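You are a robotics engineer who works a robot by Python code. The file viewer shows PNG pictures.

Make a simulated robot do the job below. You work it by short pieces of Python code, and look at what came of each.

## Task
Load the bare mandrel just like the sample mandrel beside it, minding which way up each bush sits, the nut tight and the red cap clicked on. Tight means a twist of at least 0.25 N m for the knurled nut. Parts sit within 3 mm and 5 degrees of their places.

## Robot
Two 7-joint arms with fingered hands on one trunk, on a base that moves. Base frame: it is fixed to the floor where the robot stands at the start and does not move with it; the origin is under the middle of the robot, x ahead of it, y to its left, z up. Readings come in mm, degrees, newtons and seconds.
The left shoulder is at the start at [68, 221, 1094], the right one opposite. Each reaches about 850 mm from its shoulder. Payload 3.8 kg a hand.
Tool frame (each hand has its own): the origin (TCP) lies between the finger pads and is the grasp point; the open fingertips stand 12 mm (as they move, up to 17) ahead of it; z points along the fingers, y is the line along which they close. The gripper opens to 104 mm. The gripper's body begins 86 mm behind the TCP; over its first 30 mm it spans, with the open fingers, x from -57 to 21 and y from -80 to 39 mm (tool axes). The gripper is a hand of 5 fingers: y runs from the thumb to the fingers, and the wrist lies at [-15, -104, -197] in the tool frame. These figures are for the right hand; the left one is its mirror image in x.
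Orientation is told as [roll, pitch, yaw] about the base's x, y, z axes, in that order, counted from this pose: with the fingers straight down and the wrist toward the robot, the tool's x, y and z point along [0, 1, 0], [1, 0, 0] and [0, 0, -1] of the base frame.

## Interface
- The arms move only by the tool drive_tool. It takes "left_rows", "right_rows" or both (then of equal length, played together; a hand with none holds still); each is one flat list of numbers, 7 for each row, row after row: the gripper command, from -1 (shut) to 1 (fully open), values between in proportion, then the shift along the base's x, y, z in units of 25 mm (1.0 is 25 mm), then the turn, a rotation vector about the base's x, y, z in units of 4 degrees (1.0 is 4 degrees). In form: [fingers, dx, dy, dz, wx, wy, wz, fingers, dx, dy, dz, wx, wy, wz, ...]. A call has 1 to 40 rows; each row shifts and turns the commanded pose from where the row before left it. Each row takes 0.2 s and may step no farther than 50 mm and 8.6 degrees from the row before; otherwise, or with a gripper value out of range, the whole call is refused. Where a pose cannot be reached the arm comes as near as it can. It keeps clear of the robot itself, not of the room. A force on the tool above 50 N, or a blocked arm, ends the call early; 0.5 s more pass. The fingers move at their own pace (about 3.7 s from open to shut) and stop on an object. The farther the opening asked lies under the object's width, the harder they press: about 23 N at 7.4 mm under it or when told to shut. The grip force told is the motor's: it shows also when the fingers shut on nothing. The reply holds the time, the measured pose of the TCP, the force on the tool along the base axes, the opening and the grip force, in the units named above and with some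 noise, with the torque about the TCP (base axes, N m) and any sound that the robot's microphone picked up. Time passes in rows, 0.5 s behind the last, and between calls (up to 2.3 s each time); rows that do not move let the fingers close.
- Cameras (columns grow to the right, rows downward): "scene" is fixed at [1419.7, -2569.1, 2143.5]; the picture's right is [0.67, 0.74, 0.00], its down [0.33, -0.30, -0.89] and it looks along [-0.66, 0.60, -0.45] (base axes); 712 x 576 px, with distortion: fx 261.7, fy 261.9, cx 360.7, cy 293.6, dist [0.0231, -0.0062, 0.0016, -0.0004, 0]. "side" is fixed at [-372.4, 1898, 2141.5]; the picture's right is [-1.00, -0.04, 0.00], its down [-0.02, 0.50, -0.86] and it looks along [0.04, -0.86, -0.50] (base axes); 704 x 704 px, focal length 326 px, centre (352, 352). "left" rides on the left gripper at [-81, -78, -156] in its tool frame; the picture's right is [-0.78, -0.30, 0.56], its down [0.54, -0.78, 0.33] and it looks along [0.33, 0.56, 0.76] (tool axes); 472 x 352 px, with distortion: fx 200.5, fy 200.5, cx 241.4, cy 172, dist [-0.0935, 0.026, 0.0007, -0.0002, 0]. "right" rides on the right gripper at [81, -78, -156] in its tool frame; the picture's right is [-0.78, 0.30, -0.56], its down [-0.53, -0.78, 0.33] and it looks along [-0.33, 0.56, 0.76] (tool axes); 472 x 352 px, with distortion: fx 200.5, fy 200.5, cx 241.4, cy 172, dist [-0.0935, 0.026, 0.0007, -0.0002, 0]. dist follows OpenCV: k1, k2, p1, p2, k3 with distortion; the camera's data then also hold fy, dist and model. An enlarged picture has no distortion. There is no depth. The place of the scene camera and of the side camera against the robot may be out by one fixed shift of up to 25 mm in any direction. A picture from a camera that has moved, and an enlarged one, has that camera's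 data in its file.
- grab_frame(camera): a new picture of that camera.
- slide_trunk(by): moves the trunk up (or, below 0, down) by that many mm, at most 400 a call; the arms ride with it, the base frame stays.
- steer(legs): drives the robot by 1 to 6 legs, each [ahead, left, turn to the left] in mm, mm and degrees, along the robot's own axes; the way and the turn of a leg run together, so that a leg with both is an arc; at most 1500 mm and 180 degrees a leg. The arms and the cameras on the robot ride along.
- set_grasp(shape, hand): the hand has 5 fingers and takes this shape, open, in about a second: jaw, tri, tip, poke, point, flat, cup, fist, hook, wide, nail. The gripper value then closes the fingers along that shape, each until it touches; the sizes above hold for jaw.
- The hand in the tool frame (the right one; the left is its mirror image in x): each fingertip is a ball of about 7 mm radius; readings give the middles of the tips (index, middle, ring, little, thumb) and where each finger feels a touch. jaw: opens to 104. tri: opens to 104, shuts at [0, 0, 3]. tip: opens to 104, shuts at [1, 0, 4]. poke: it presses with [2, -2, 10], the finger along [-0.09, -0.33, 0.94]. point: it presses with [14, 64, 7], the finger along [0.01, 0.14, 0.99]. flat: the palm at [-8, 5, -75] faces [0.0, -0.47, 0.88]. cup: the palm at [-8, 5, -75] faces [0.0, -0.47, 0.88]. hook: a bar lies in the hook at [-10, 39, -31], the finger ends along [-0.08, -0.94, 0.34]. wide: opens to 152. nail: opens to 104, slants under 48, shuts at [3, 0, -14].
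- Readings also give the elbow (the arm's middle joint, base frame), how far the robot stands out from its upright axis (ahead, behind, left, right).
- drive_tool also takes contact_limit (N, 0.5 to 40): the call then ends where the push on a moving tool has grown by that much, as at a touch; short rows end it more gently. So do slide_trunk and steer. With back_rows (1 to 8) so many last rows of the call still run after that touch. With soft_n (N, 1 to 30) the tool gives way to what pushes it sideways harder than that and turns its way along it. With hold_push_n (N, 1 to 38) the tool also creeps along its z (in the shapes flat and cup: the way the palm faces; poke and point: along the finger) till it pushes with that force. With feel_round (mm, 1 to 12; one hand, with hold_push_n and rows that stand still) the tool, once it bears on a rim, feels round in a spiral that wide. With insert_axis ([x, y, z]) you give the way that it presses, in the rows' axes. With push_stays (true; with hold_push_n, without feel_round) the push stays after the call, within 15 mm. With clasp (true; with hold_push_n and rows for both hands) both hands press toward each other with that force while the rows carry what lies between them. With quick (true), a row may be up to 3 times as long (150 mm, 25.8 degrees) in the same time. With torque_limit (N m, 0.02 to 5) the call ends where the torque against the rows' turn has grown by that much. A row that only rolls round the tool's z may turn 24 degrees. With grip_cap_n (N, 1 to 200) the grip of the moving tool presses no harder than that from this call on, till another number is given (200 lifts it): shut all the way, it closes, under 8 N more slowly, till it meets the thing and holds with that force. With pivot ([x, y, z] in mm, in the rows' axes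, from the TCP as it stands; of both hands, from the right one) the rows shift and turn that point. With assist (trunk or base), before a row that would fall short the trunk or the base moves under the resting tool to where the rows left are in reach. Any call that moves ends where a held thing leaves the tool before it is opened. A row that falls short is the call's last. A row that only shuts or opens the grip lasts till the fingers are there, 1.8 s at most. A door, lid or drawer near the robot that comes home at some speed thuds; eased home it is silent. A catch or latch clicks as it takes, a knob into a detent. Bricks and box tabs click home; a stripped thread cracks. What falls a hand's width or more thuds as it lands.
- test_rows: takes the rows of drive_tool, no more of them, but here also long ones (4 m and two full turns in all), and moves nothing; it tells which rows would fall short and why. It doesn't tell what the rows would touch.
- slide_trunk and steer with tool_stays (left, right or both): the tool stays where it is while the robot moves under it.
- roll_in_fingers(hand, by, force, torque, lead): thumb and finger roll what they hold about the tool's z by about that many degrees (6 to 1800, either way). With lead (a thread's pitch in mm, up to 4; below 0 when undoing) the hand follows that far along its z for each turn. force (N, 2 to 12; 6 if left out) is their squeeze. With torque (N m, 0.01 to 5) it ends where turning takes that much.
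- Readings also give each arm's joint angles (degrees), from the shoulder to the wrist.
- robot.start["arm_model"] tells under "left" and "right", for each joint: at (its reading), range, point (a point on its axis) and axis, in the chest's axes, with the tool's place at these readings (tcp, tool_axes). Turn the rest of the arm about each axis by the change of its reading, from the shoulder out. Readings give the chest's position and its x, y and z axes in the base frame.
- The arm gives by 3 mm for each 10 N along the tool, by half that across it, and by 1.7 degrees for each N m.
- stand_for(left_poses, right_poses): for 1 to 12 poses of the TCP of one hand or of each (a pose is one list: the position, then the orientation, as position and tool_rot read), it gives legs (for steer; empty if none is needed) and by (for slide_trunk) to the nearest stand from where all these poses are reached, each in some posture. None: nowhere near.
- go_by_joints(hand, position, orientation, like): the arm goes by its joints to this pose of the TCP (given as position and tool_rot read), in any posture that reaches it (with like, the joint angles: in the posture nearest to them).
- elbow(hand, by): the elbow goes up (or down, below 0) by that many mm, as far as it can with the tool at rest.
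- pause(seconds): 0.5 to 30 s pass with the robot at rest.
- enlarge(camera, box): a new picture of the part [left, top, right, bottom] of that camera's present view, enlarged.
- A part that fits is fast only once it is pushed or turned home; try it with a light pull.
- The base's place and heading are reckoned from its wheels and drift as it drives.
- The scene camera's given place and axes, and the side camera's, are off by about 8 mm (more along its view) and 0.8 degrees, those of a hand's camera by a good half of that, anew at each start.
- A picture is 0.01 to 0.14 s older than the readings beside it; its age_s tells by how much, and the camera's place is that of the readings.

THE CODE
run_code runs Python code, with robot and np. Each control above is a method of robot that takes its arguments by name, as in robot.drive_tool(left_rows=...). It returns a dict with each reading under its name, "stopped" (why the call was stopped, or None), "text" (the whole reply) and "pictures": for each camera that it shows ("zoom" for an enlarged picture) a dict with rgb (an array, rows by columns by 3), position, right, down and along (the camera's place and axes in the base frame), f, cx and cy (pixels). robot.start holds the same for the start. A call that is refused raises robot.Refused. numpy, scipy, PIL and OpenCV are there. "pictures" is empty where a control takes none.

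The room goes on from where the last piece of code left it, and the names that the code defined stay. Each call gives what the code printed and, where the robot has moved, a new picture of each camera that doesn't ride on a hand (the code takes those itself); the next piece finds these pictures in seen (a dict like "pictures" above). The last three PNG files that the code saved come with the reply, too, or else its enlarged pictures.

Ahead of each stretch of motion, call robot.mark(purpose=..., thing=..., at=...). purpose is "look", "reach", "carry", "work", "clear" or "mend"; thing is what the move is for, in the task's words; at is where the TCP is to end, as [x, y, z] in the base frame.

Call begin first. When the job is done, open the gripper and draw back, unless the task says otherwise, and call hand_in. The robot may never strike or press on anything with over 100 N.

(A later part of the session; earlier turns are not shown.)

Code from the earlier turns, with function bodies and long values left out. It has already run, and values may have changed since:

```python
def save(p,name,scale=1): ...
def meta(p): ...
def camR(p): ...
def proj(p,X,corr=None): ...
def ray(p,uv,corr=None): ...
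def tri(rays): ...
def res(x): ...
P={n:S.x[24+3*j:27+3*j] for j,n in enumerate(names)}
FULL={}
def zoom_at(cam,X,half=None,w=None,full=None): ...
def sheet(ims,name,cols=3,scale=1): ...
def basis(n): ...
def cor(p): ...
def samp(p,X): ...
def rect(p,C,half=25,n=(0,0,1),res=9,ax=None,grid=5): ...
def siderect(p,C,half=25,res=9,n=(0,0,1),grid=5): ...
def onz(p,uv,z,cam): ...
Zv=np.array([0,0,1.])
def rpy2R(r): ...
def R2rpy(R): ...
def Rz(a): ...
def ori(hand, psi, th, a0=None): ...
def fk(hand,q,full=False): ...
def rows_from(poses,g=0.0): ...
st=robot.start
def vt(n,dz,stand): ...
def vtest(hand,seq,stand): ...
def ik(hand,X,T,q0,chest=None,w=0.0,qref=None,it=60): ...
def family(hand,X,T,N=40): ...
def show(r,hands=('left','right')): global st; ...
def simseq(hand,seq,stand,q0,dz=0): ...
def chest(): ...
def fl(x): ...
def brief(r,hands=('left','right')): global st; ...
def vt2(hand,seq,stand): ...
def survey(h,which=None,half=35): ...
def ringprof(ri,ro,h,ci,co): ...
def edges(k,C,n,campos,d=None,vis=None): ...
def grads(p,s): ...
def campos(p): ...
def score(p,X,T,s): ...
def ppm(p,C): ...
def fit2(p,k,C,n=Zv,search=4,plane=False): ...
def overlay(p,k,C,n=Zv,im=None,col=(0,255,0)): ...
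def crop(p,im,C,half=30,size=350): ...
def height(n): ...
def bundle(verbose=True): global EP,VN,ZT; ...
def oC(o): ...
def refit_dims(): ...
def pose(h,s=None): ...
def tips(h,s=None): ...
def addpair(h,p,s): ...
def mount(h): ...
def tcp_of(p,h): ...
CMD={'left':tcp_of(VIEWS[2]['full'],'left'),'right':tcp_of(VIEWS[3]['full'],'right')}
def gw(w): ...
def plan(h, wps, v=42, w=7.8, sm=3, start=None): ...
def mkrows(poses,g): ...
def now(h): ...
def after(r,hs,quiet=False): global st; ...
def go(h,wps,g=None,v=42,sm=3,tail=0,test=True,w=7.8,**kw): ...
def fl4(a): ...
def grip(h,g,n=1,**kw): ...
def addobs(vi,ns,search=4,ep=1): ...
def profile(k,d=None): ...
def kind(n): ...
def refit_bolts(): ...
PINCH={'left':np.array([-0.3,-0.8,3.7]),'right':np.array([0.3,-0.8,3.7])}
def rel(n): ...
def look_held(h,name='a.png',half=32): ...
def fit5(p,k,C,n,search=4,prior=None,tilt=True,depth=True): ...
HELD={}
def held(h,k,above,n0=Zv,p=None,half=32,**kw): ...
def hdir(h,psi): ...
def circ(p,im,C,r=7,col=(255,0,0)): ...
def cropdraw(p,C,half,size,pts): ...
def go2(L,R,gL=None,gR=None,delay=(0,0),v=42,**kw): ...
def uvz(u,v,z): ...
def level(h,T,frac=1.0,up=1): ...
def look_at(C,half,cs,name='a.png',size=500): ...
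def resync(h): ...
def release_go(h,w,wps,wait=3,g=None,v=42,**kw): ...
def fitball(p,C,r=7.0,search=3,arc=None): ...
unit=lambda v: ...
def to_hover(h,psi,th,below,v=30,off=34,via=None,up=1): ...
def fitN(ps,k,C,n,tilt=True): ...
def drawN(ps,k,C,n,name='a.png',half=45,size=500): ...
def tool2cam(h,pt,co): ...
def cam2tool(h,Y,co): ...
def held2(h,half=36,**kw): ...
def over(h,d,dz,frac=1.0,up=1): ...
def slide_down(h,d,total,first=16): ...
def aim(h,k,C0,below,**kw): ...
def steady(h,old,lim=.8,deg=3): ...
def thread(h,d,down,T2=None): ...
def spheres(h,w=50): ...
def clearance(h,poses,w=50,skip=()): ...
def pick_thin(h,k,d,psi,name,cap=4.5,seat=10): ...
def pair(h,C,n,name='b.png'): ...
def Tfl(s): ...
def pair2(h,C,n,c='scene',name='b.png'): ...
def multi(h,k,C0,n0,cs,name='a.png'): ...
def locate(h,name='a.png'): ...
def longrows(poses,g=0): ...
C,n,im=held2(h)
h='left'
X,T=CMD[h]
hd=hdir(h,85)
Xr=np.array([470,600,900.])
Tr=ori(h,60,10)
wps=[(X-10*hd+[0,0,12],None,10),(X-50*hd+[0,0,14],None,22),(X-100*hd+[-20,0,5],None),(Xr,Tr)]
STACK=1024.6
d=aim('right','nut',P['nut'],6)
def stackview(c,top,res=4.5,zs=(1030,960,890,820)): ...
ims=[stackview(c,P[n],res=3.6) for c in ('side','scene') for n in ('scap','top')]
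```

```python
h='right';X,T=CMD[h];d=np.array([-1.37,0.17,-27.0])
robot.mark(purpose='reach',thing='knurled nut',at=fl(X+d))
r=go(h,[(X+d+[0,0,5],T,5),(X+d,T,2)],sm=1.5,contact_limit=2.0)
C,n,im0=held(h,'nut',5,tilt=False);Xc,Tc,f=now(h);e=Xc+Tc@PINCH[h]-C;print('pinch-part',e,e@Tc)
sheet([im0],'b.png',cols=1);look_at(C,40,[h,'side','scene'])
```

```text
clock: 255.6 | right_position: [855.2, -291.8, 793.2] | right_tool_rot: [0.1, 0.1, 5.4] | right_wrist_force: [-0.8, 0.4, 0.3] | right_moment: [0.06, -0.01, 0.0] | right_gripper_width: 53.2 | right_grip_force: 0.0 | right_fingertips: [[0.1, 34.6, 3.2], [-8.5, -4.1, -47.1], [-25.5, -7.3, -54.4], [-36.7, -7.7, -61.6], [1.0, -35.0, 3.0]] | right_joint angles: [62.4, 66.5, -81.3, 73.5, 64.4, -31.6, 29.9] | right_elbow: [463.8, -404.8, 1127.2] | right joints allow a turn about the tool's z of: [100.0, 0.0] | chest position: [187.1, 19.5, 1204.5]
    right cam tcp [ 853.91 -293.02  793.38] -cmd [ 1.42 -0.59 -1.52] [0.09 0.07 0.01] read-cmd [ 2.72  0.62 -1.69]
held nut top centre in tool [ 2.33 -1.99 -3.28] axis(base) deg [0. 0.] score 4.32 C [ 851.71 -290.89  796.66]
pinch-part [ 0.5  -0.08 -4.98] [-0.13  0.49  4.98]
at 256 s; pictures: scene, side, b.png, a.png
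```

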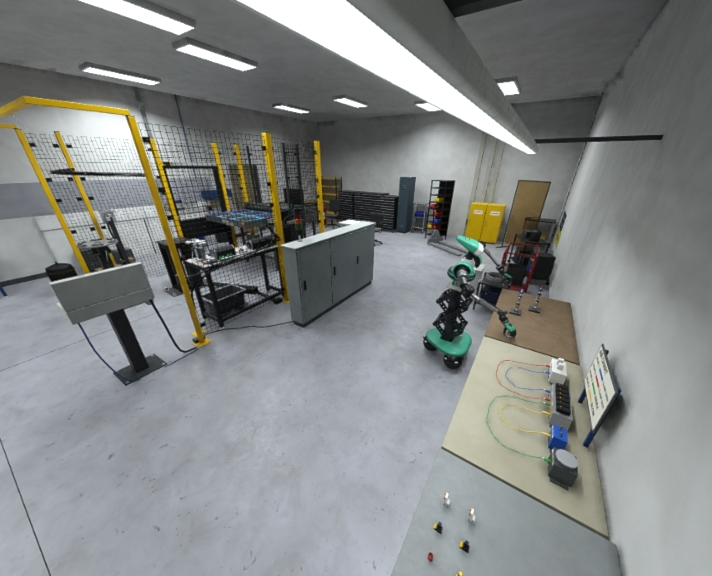

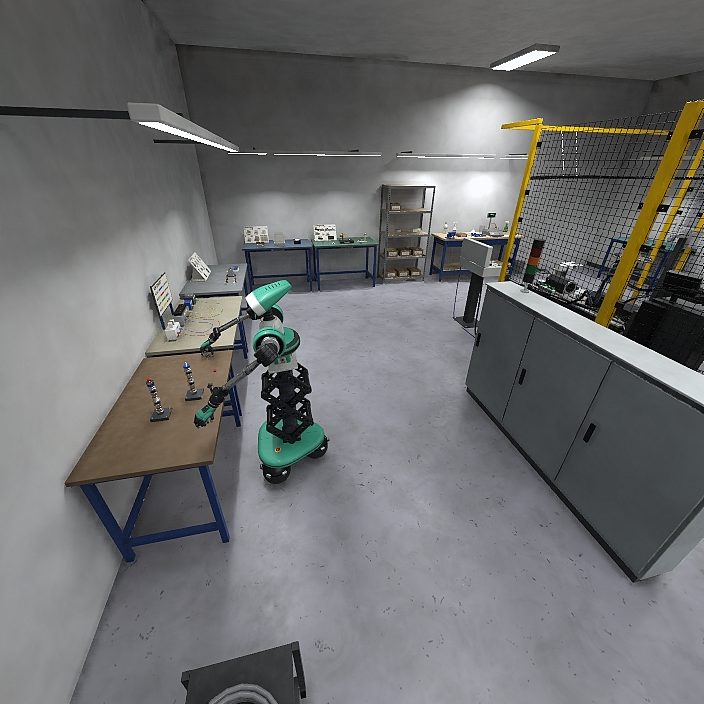

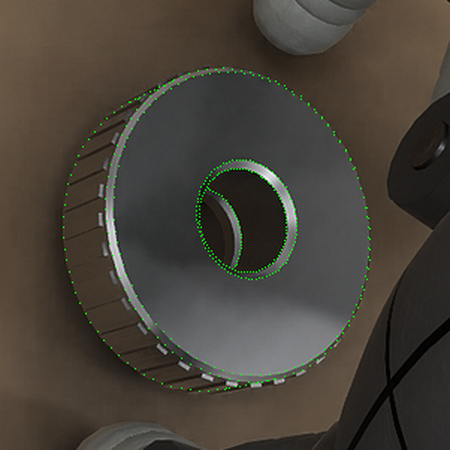

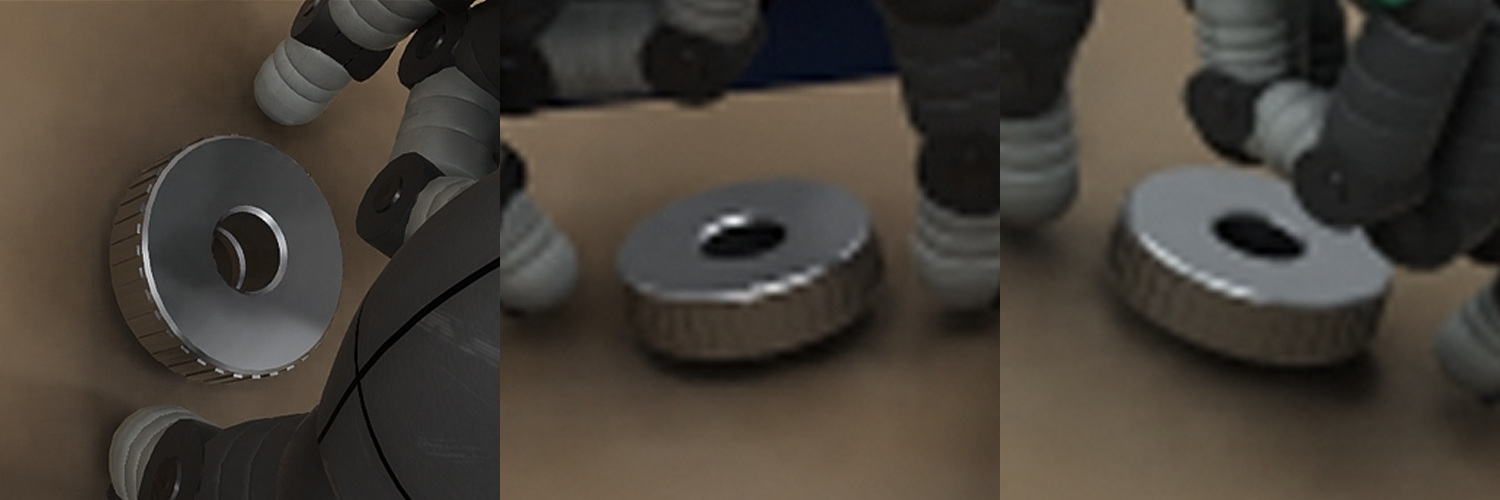

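```python
h='right';X,T=CMD[h]
r=grip(h,-1,n=1,grip_cap_n=6)
C,n,im0=held(h,'nut',5)
if st['right_grip_force']>4:
    robot.mark(purpose='carry',thing='knurled nut',at=fl(P['top']+[0,0,8]))
    r=go(h,[(X+[0,0,8],None)],v=4,sm=1.5)
    C,n,im1=held2(h,half=32);sheet([im0,im1],'b.png',cols=2)
look_at(C,40,[h,'side','scene'])
```

```text
clock: 257.3 | right_position: [855.3, -292.0, 792.9] | right_tool_rot: [0.0, 0.1, 5.3] | right_wrist_force: [-0.7, -0.2, 0.3] | right_mean force: [-0.08, -0.01, 0.04] | right_moment: [0.02, 0.0, 0.02] | right_gripper_width: 31.7 | right_grip_force: 5.8 | right_fingertips: [[-0.5, 22.3, 4.3], [-9.4, -3.2, -52.8], [-24.4, -6.6, -60.6], [-36.8, -7.3, -65.1], [-0.3, -24.9, 3.0]] | right_touch: [[0.1, 16.9, 3.9], -, -, -, [-0.9, -20.4, 2.9]] | right_joint angles: [62.4, 66.5, -81.3, 73.5, 64.4, -31.6, 29.9] | right_elbow: [463.8, -404.8, 1127.2] | right joints allow a turn about the tool's z of: [100.0, 0.0] | chest position: [187.2, 19.5, 1204.5]
    right cam tcp [ 854.   -293.17  793.1 ] -cmd [ 1.51 -0.75 -1.8 ] [ 0.08  0.07 -0.01] read-cmd [ 2.82  0.42 -1.99]
held nut top centre in tool [ 2.29 -2.25 -4.46] axis(base) deg [0.23 0.12] score 4.35 C [ 851.55 -291.11  797.56]
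clock: 258.4 | right_position: [854.3, -292.0, 800.9] | right_tool_rot: [0.0, 0.1, 5.3] | right_wrist_force: [0.4, -0.2, -1.4] | right_moment: [0.01, 0.02, 0.0] | right_gripper_width: 31.5 | right_grip_force: 6.0 | right_fingertips: [[-1.1, 21.7, 4.4], [-9.5, -1.8, -59.1], [-25.2, -5.4, -65.8], [-37.1, -4.5, -71.7], [-0.3, -24.9, 3.0]] | right_touch: [[-0.3, 18.4, 4.0], -, -, -, [-0.7, -20.1, 3.3]] | right_joint angles: [62.9, 67.2, -80.9, 74.6, 64.4, -32.6, 30.0] | right_elbow: [467.0, -402.2, 1132.5] | right joints allow a turn about the tool's z of: [110.0, 0.0] | chest position: [187.2, 19.5, 1204.5]
    right cam tcp [ 853.98 -291.02  802.07] -cmd [ 1.5   1.4  -0.82] [0.09 0.01 0.01] read-cmd [ 1.82  0.42 -1.99]
held nut in tool [ 2.23 -2.1  -4.41] moved [-0.06  0.15  0.04] turned [ 0.03 -0.44 -0.  ] axis(base) [0.16 0.55] score 4.24 C [ 851.69 -289.    806.49]
at 258 s; pictures: scene, side, b.png, a.png
```

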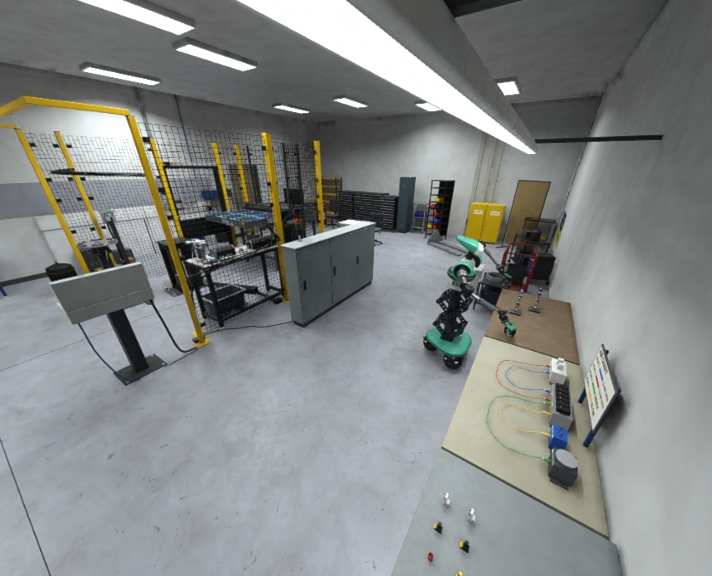

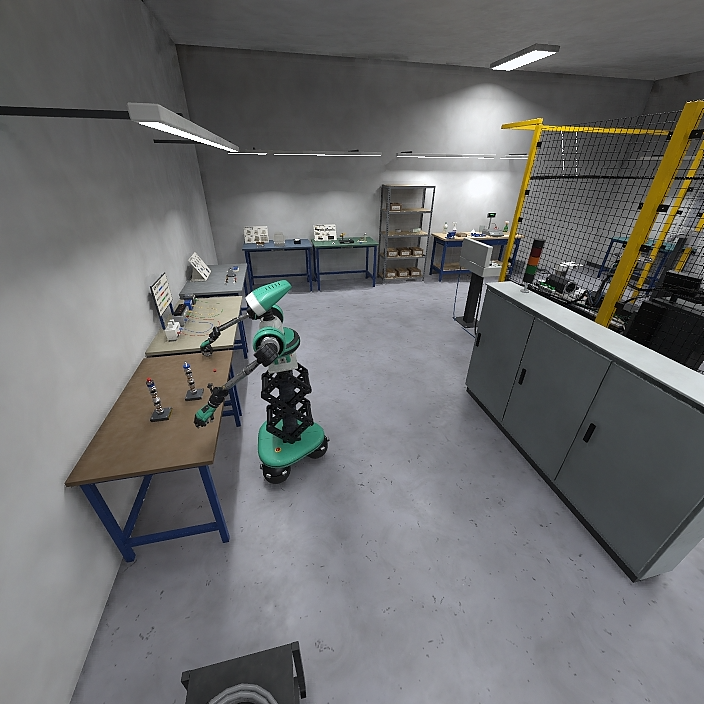

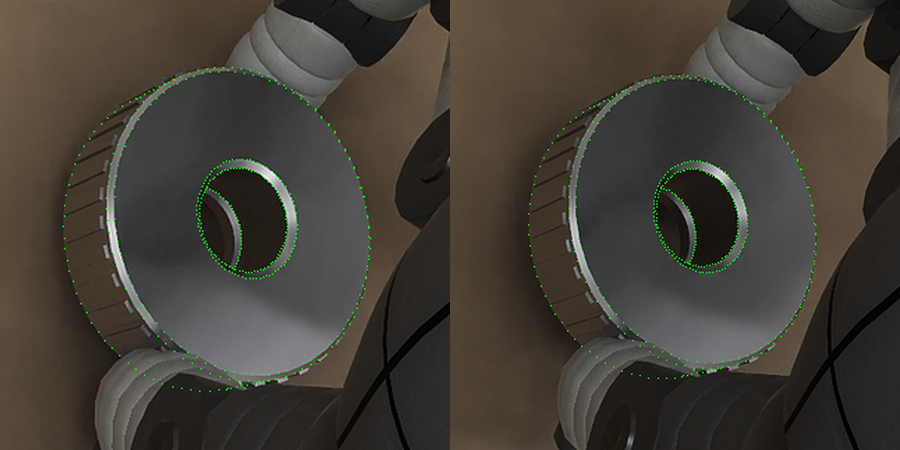

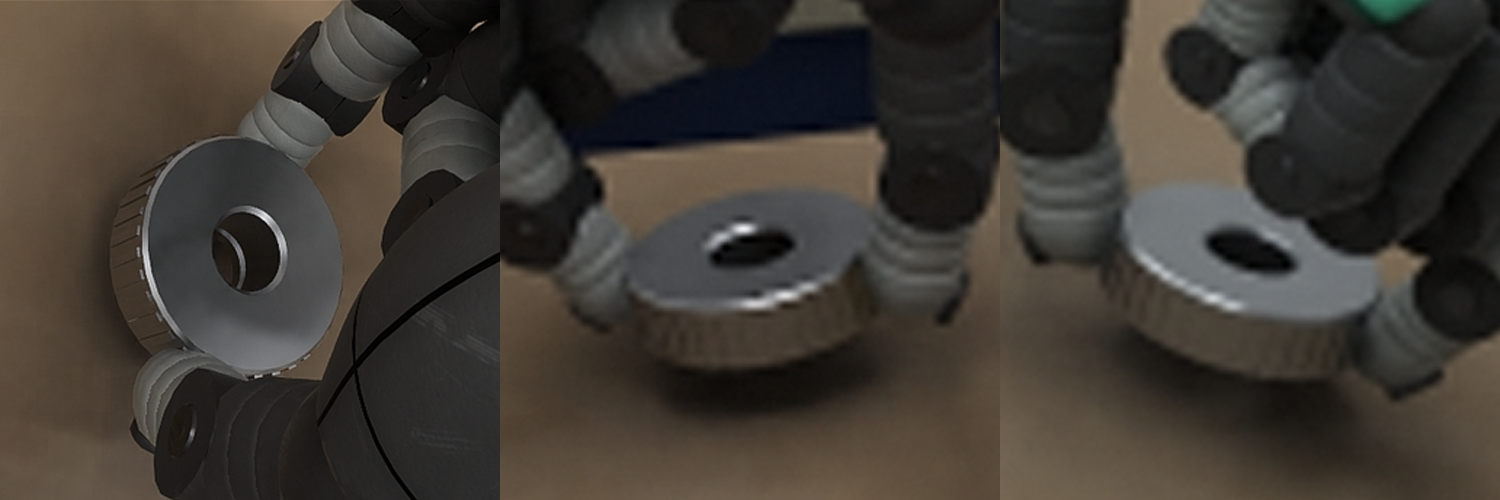

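```python
h='right';PSN=125;T2=level(h,ori(h,PSN,0));hd=hdir(h,PSN)
tgt=P['top']+[0,0,23]-T2@HELD[h][1]-26*hd
X,T=CMD[h]
wps=[(X+[0,5,25],None,18),(tgt+[0,0,-6]-40*hd,T2),(tgt,None,20)]
print(clearance(h,plan(h,wps,v=32),skip=('nut',)))
old=HELD[h]
r=go(h,wps,v=32);LEFTON=['cap']
C,n,im=held2(h);steady(h,old)
D=pair(h,C,n)
look_at(P['top']-[0,0,5],60,[h],name='a.png',size=700)
```

```text
{'table': (8, 0), 'top': (28, 1)}
clock: 263.4 | right_position: [752.3, 197.7, 1071.3] | right_tool_rot: [0.6, -0.5, 50.1] | right_wrist_force: [-0.5, 0.1, -1.2] | right_moment: [-0.01, 0.03, -0.02] | right_gripper_width: 29.6 | right_grip_force: 6.1 | right_fingertips: [[-0.2, 22.4, 4.7], [-8.7, -2.0, -58.1], [-24.3, -3.9, -66.1], [-37.1, -4.5, -71.7], [0.5, -26.9, 2.8]] | right_touch: [[-0.6, 17.3, 3.5], -, -, -, [-1.9, -20.4, 3.3]] | right_joint angles: [91.6, 21.5, -74.4, 80.8, 70.4, -68.8, 23.8] | right_elbow: [573.1, -188.1, 1192.8] | right joints allow a turn about the tool's z of: [110.0, -70.0] | chest position: [187.1, 19.6, 1205.0]
    right cam tcp [ 750.6   197.71 1071.42] -cmd [ 0.61  1.35 -2.07] [ 0.29 -0.18 -0.18] read-cmd [ 2.32  1.34 -2.19]
held nut in tool [ 1.93 -2.6  -3.99] moved [-0.29 -0.5   0.42] turned [-0.75 -0.22 -0.01] axis(base) [-0.83 -0.73] score 3.7 C [ 747.46  196.89 1075.41]
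hand cam: tip [ 725.04  212.74 1054.92] 3.59 tip-part [-22.42  15.85 -20.49]
side tip-part [-22.06  16.   -21.18] mismatch [ 0.65 -0.19 -1.05] 3.2 tipfit [0.06 0.02 0.02]
scene tip-part [-22.28  15.94 -21.03] mismatch [ 0.32 -0.54 -0.39] 3.38 tipfit [ 0.4  -0.07 -0.42]
at 263 s; pictures: scene, side, b.png, a.png
```

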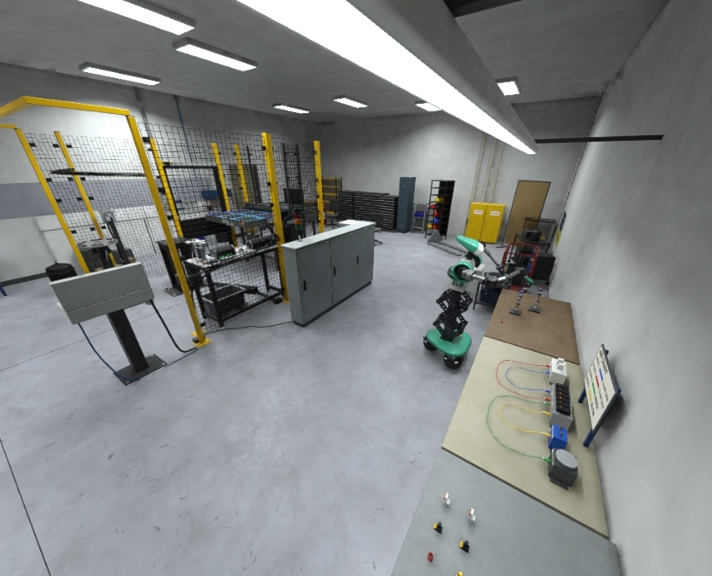

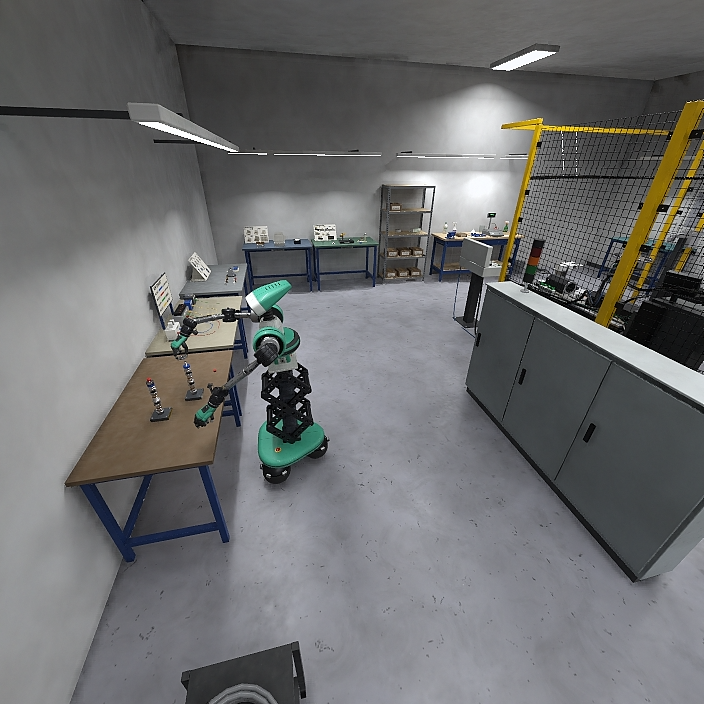

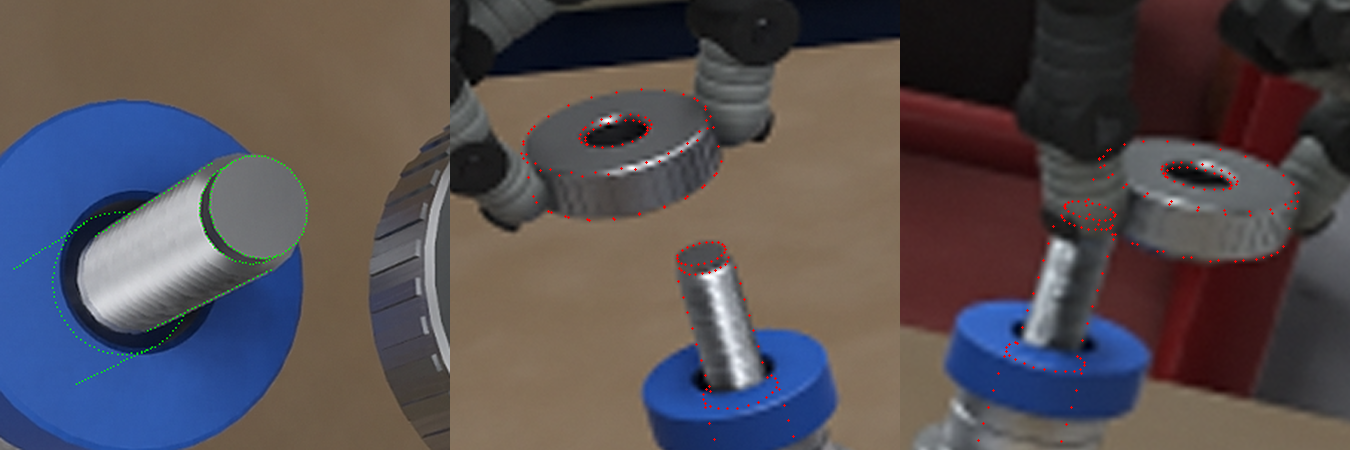

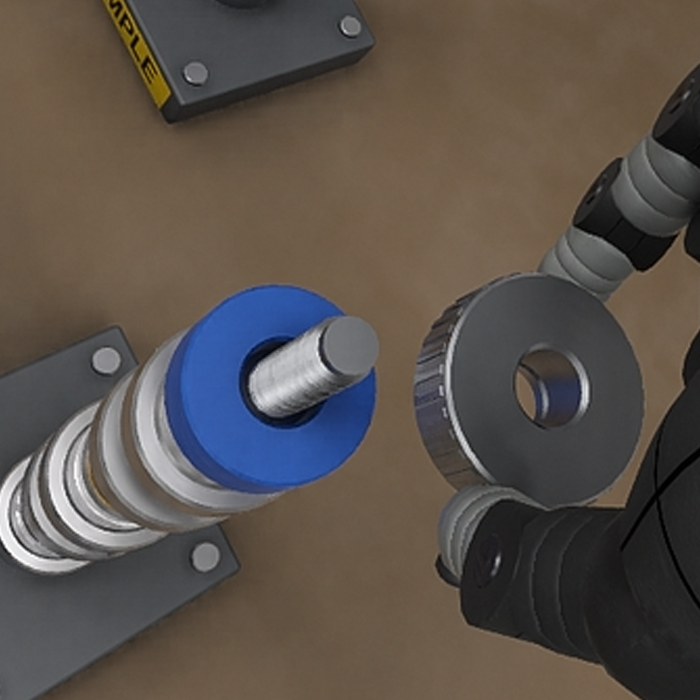

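```python
h='right'
Xc,Tc,f=now(h);ph=zoom_at(h,P['top']-[0,0,22],half=36,full=f)
Ct,s=fit2(zoom_at(h,P['top']-[0,0,8],half=25,full=f),'top',P['top'],plane=True,search=5)
Cw,s2=fit2(ph,'blue',np.r_[Ct[:2],STACK],plane=True,search=3);WOFF=Cw-Ct;print('washer-tip',WOFF,s,s2)
X2,T2=over(h,D[1],-2.5,frac=.7);old=HELD[h]
r=go(h,[(X2,T2,12)],sm=2)
def nutpair(h='right',name='b.png'):
    C,n,im=held2(h);Xc,Tc,f=now(h);ph=zoom_at(h,P['top']-[0,0,22],half=36,full=f)
    Cw,s2=fit2(ph,'blue',np.r_[C[:2],STACK],plane=True,search=4);Ct=Cw-WOFF;print('hand (washer): tip-part',Ct-C,round(s2,2))
    ims=[crop(ph,overlay(ph,'blue',Cw),Cw+[0,0,12],32,450)];cp=campos(ph);out=[Ct-C];rays=[]
    for c in ('side','scene'):
        p=zoom_at(c,(C+Ct)/2,half=50,full=FULL[c]);A,s1=fit2(p,HELD[h][0],C,n);B=P['top'];cq=campos(p)
        A3=tri([(cp,unit(C-cp)),(cq,unit(A-cq))]);B3=tri([(cp,unit(Ct-cp)),(cq,unit(B-cq))]);out.append(B3-A3);rays.append((cq,unit(A-cq)))
        print(c,'tip-part',B3-A3,'mismatch',(B-Ct)-(A-C),round(s1,2))
        ims.append(cropdraw(p,(C+Ct)/2-[0,0,8],40,450,proj(p,edges(HELD[h][0],A,n,cq)[0],cor(p))[::4]))
    out.append(P['top']-tri(rays));print('side+scene',out[-1])
    sheet(ims,name);return out
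D=nutpair()
```

```text
washer-tip [ -0.32   0.04 -30.32] 3.5893438366227324 2.8287027354992142
clock: 264.7 | right_position: [729.8, 212.7, 1069.4] | right_tool_rot: [0.7, 0.7, 50.6] | right_wrist_force: [0.1, 0.7, -0.6] | right_moment: [-0.01, -0.04, 0.02] | right_gripper_width: 29.6 | right_grip_force: 6.5 | right_fingertips: [[-0.2, 22.4, 4.7], [-8.7, -2.0, -58.1], [-24.3, -3.9, -66.1], [-37.1, -4.5, -71.7], [0.5, -26.9, 2.8]] | right_touch: [[0.6, 17.0, 3.2], -, -, -, [-1.7, -19.7, 2.8]] | right_joint angles: [92.2, 19.7, -75.8, 82.2, 70.2, -69.7, 27.0] | right_elbow: [572.5, -184.0, 1200.1] | right joints allow a turn about the tool's z of: [110.0, -70.0] | chest position: [184.6, 19.4, 1206.4]
    right cam tcp [ 730.5   213.12 1069.26] -cmd [ 2.62  0.8  -1.69] [-0.11 -0.03  0.36] read-cmd [ 1.92  0.38 -1.55]
held nut in tool [ 1.89 -2.58 -3.92] moved [-0.05  0.02  0.07] turned [-0.23  0.19 -0.01] axis(base) [-0.09 -0.11] score 3.86 C [ 727.47  212.32 1073.23]
hand (washer): tip-part [ -0.55   0.17 -18.31] 2.39
side tip-part [  0.41   0.22 -20.01] mismatch [ 0.18  1.05 -1.14] 3.24
scene tip-part [  0.24   0.17 -19.72] mismatch [ 0.71 -0.16 -1.45] 3.27
side+scene [  0.08   0.47 -19.93]
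at 265 s; pictures: scene, side, b.png
```

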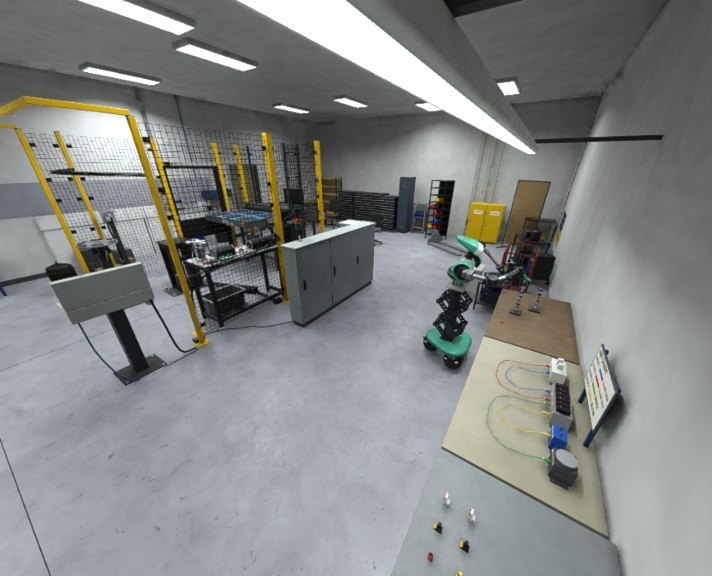

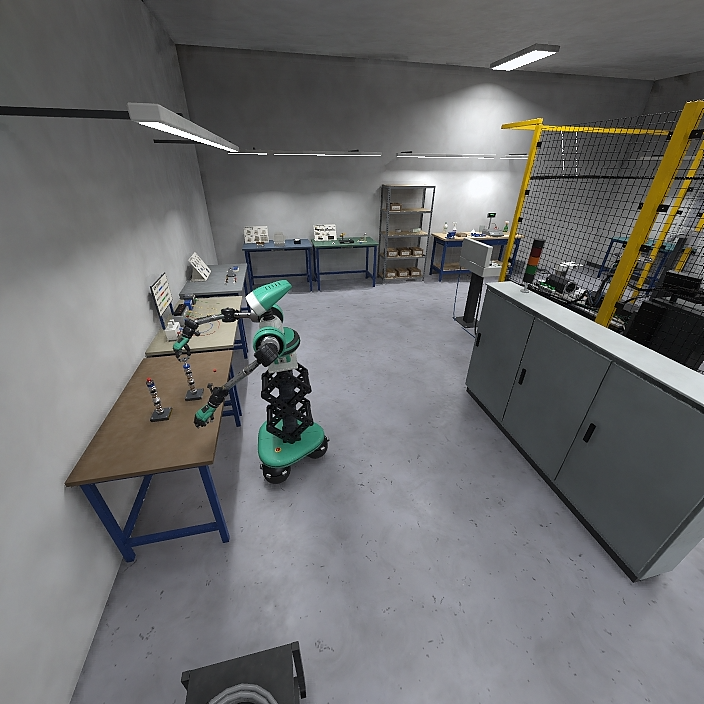

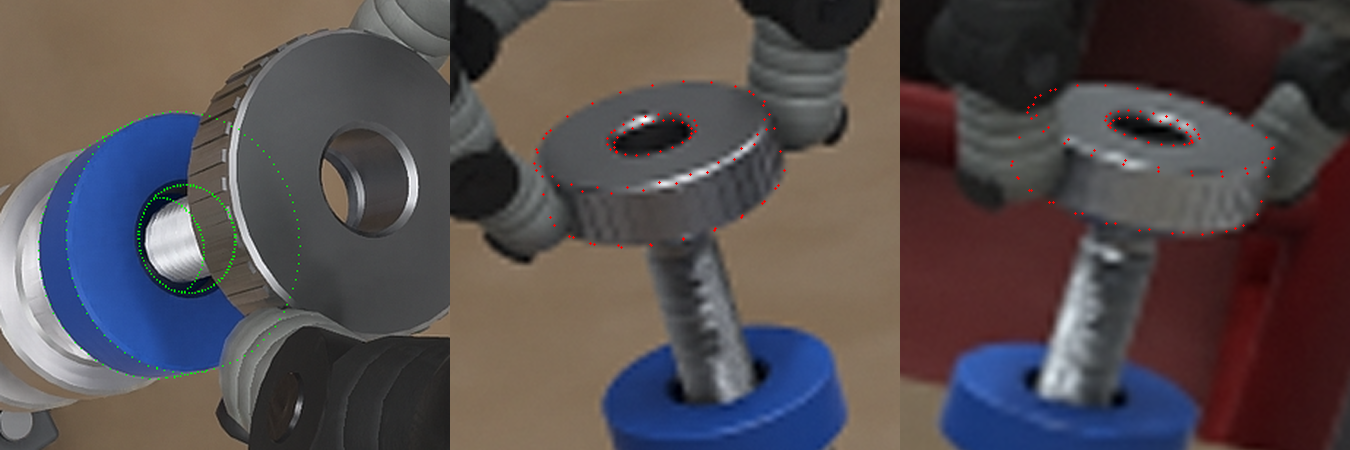

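```python
h='right';X,T=CMD[h];d=np.array([.15,.25,0])
r=go(h,[(X+d+[0,0,-2],None,2),(X+d+[0,0,-12],None,1.5),(X+d+[0,0,-32],None,2.2)],sm=1,contact_limit=2.5)
D=nutpair()
```

```text
clock: 268.6 | right_position: [730.1, 214.2, 1043.4] | right_tool_rot: [0.8, 0.5, 50.7] | right_wrist_force: [-0.7, -0.8, -0.4] | right_moment: [0.03, 0.0, 0.01] | right_gripper_width: 30.4 | right_grip_force: 5.7 | right_fingertips: [[-0.7, 21.9, 4.1], [-8.7, -2.0, -58.1], [-24.3, -3.9, -66.1], [-37.1, -4.5, -71.7], [0.5, -26.9, 2.8]] | right_touch: [[0.0, 17.5, 4.1], -, -, -, [-1.5, -19.2, 3.1]] | right_joint angles: [89.6, 20.1, -76.7, 82.9, 68.0, -67.6, 27.5] | right_elbow: [572.6, -183.3, 1182.3] | right joints allow a turn about the tool's z of: [110.0, -70.0] | chest position: [184.8, 19.3, 1206.3] | stopped in row 17 (right hand): the force on the tool changed by as much as was asked; the commanded pose now lies on the row's line, as far along as the tool got
STOPPED stopped in row 17 (right hand): the force on the tool changed by as much as was asked; the commanded pose now lies on the row's line, as far along as the tool got
    right cam tcp [ 731.11  214.08 1044.13] -cmd [3.08 1.51 5.18] [ 0.11 -0.1   0.28] read-cmd [2.07 1.63 4.45]
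held nut in tool [ 1.99 -2.82 -4.51] moved [ 0.1  -0.24 -0.59] turned [ 0.06  0.2  -0.  ] axis(base) [ 0.03 -0.41] score 3.22 C [ 727.85  213.15 1048.69]
hand (washer): tip-part [-0.03  0.19  6.23] 1.56
side tip-part [-0.32  0.18  6.78] mismatch [-0.   -0.3   0.39] 2.52
scene tip-part [-0.17  0.19  6.48] mismatch [-0.04 -0.26  0.37] 2.34
side+scene [-0.05 -0.12  6.62]
at 269 s; pictures: scene, side, b.png
```

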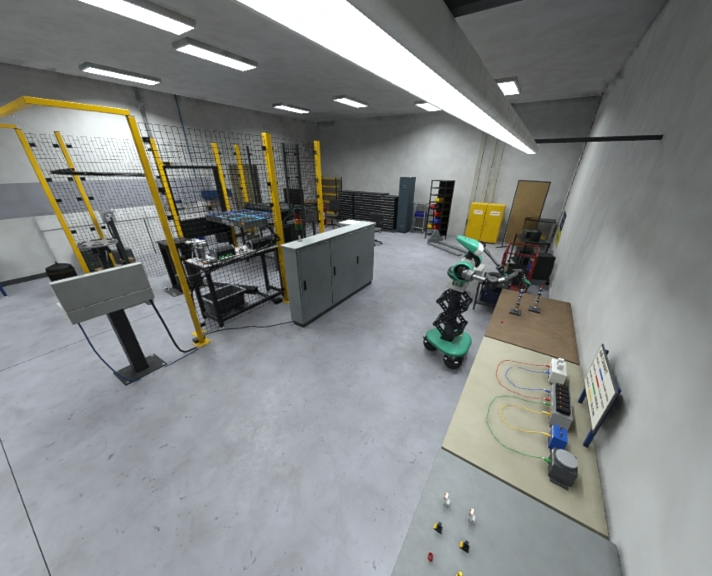

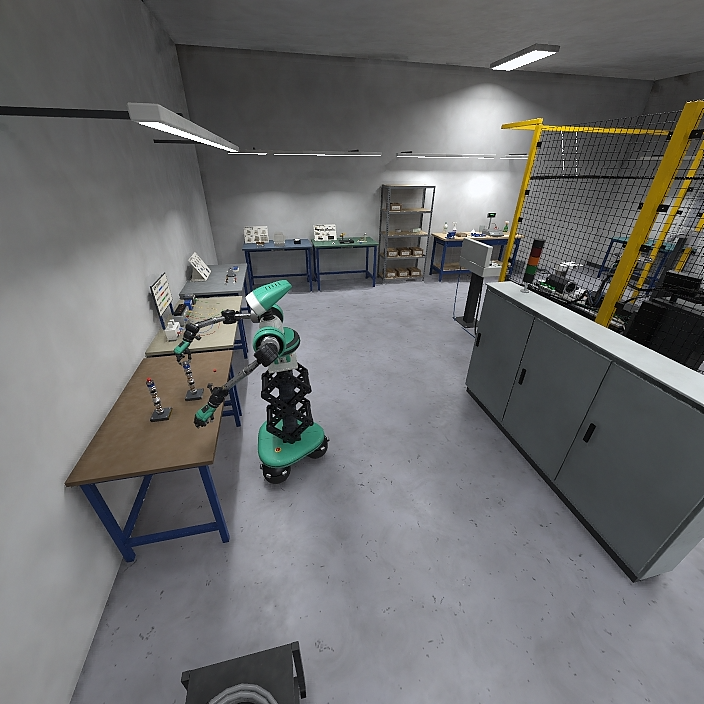

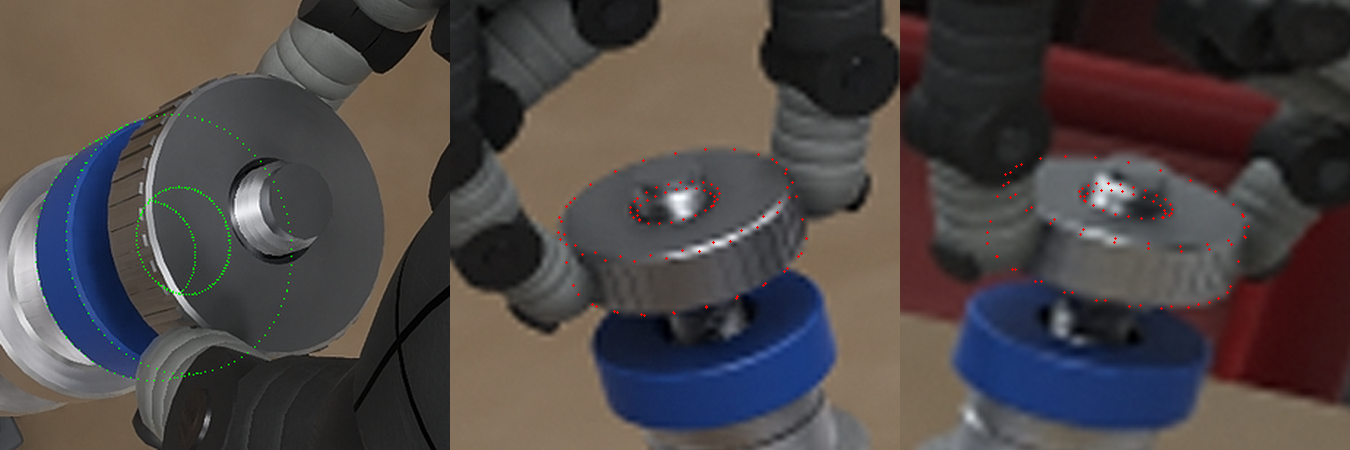

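```python
def fixfit(k,C0,half=45,search=3):
    rays=[];ims=[];ss=[]
    for c in ('side','scene'):
        p=zoom_at(c,C0-[0,0,6],half=half,full=FULL[c]);A,s1=fit2(p,k,C0,Zv,search=search);cq=campos(p);rays.append((cq,unit(A-cq)));ss.append(round(s1,2))
        ims.append(cropdraw(p,C0-[0,0,6],36,450,proj(p,edges(k,A,Zv,cq)[0],cor(p))[::4]))
    return tri(rays),ss,ims
SN,ss,ims=fixfit('nut',P['scap']-[0,0,20.5]);print('sample nut',SN,ss)
N0,ss,ims2=fixfit('nut',P['top']-[0,0,6.6]);print('nut',N0,ss)
h='right'
robot.mark(purpose='work',thing='knurled nut',at=fl(pose(h)[0]-[0,0,N0[2]-SN[2]]))
r=robot.roll_in_fingers(hand=h,by=360,force=6,torque=0.35,lead=2.0);after(r,[h])
N1,ss,ims2=fixfit('nut',N0-[0,0,2],search=4);print('nut',N1,ss,'moved',N1-N0)
sheet(ims+ims2,'b.png',cols=4);look_at(N1,40,[h,'side','scene'])
```

```text
sample nut [ 837.44  417.81 1040.45] [np.float64(2.57), np.float64(2.95)]
nut [ 727.08  212.73 1048.32] [np.float64(2.6), np.float64(2.28)]
clock: 291.1 | right_position: [729.8, 214.0, 1040.8] | right_tool_rot: [0.8, 0.5, 50.7] | right_wrist_force: [-0.2, -0.3, 0.4] | right_moment: [0.02, -0.01, 0.0] | right_gripper_width: 32.2 | right_grip_force: 0.2 | right_fingertips: [[6.6, 25.2, 5.4], [-8.6, -2.2, -51.6], [-25.1, -5.1, -60.4], [-35.7, -7.2, -65.8], [-8.2, -28.1, 4.5]] | right_joint angles: [89.4, 20.1, -76.8, 83.0, 67.9, -67.4, 27.6] | right_elbow: [573.0, -182.8, 1181.2] | chest position: [184.7, 19.4, 1206.4] | fingers rolled: 361.0 | strokes: 11
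    right cam tcp [ 730.28  212.91 1039.99] -cmd [-0.83 -1.17 -4.14] [-0.06  0.12  0.01] read-cmd [-1.31 -0.08 -3.33]
nut [ 727.22  212.56 1045.77] [np.float64(2.57), np.float64(2.19)] moved [ 0.14 -0.18 -2.55]
at 291 s; pictures: scene, side, b.png, a.png
```

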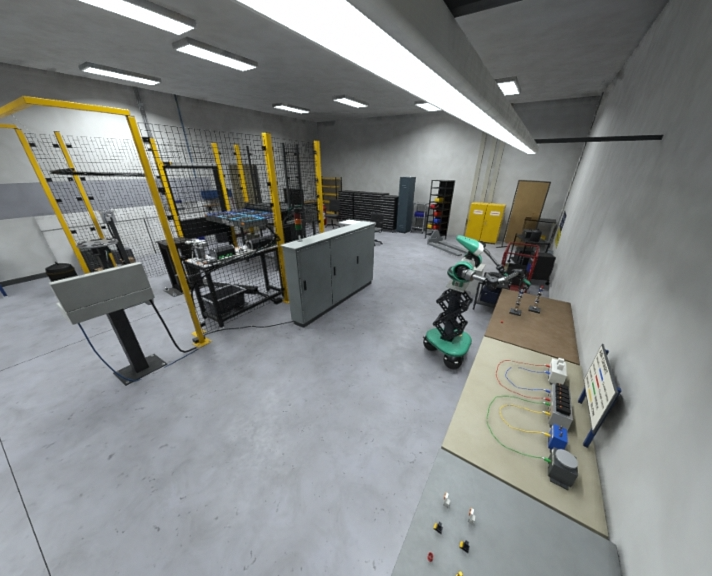

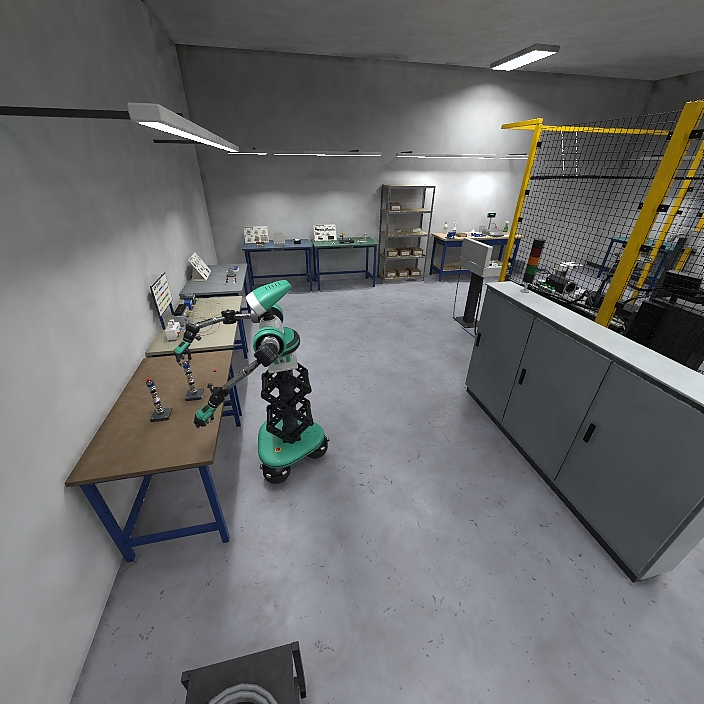

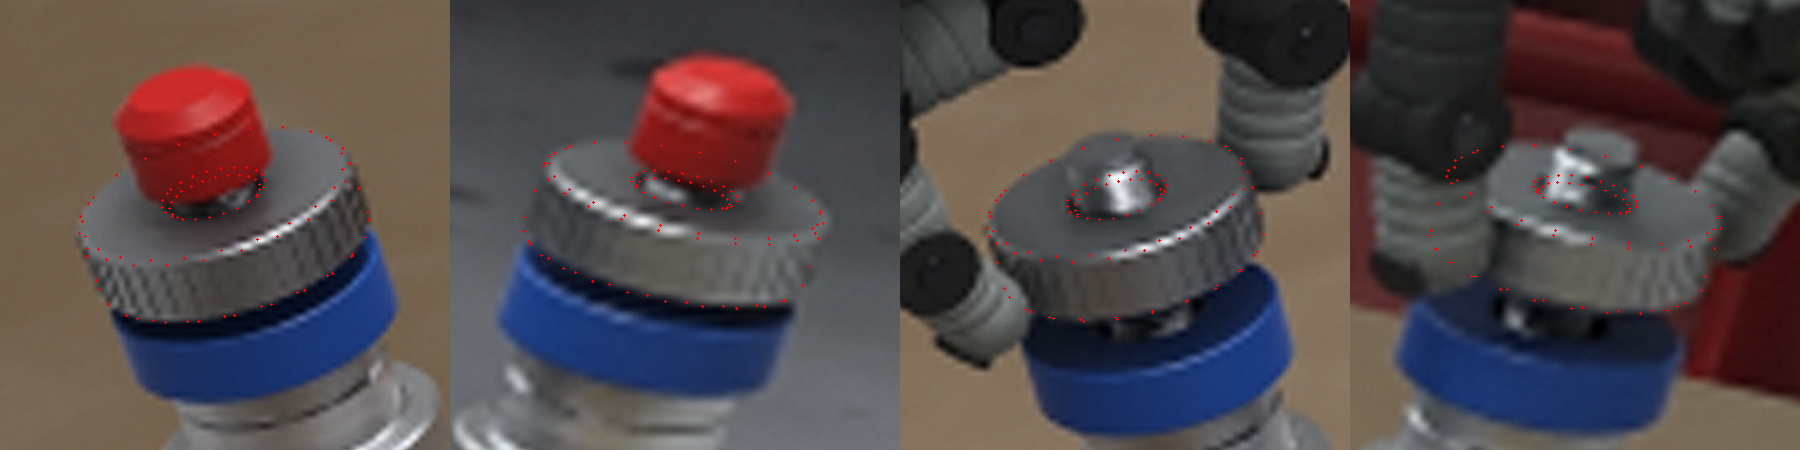

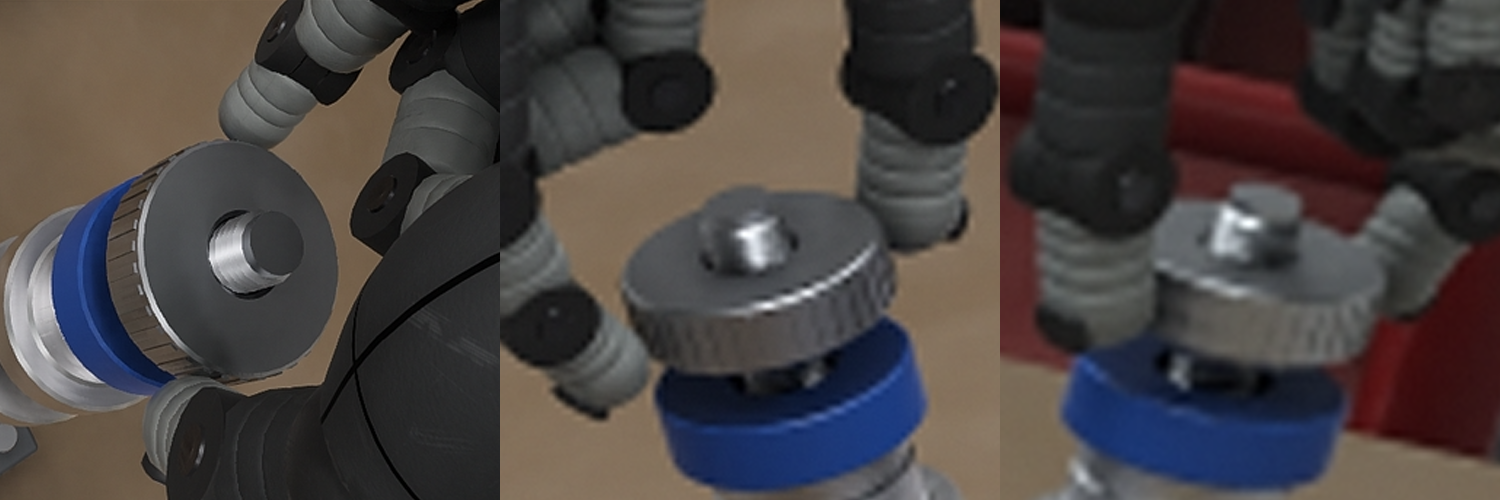

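```python
r=robot.roll_in_fingers(hand=h,by=950,force=6,torque=0.35,lead=2.3);after(r,[h])
N2,ss,ims2=fixfit('nut',N1-[0,0,5],search=4);print('nut',N2,ss,'moved',N2-N1,'to sample',N2[2]-SN[2])
sheet(ims+ims2,'b.png',cols=4);look_at(N2,40,[h,'side','scene'])
```

```text
clock: 345.2 | right_position: [729.7, 212.9, 1033.9] | right_tool_rot: [0.8, 0.6, 50.7] | right_wrist_force: [0.0, -0.3, 0.1] | right_mean force: [-0.02, -0.35, 0.07] | right_moment: [0.01, -0.01, 0.0] | right_gripper_width: 40.7 | right_grip_force: 0.0 | right_fingertips: [[4.7, 26.6, 4.1], [-8.6, -2.0, -51.3], [-24.9, -7.4, -57.5], [-36.3, -6.8, -65.7], [-6.5, -27.8, 2.8]] | right_joint angles: [88.8, 20.2, -77.1, 83.1, 67.3, -66.9, 27.8] | right_elbow: [572.1, -181.0, 1182.4] | chest position: [184.7, 19.4, 1206.4] | fingers rolled: 948.0 | strokes: 26
    right cam tcp [ 728.42  213.57 1035.16] -cmd [-2.69 -0.51 -8.97] [-0.12  0.03  0.07] read-cmd [ -1.41  -1.18 -10.23]
nut [ 727.15  212.57 1039.44] [np.float64(2.77), np.float64(2.47)] moved [-0.07  0.01 -6.33] to sample -1.0141052112469424
at 345 s; pictures: scene, side, b.png, a.png
```

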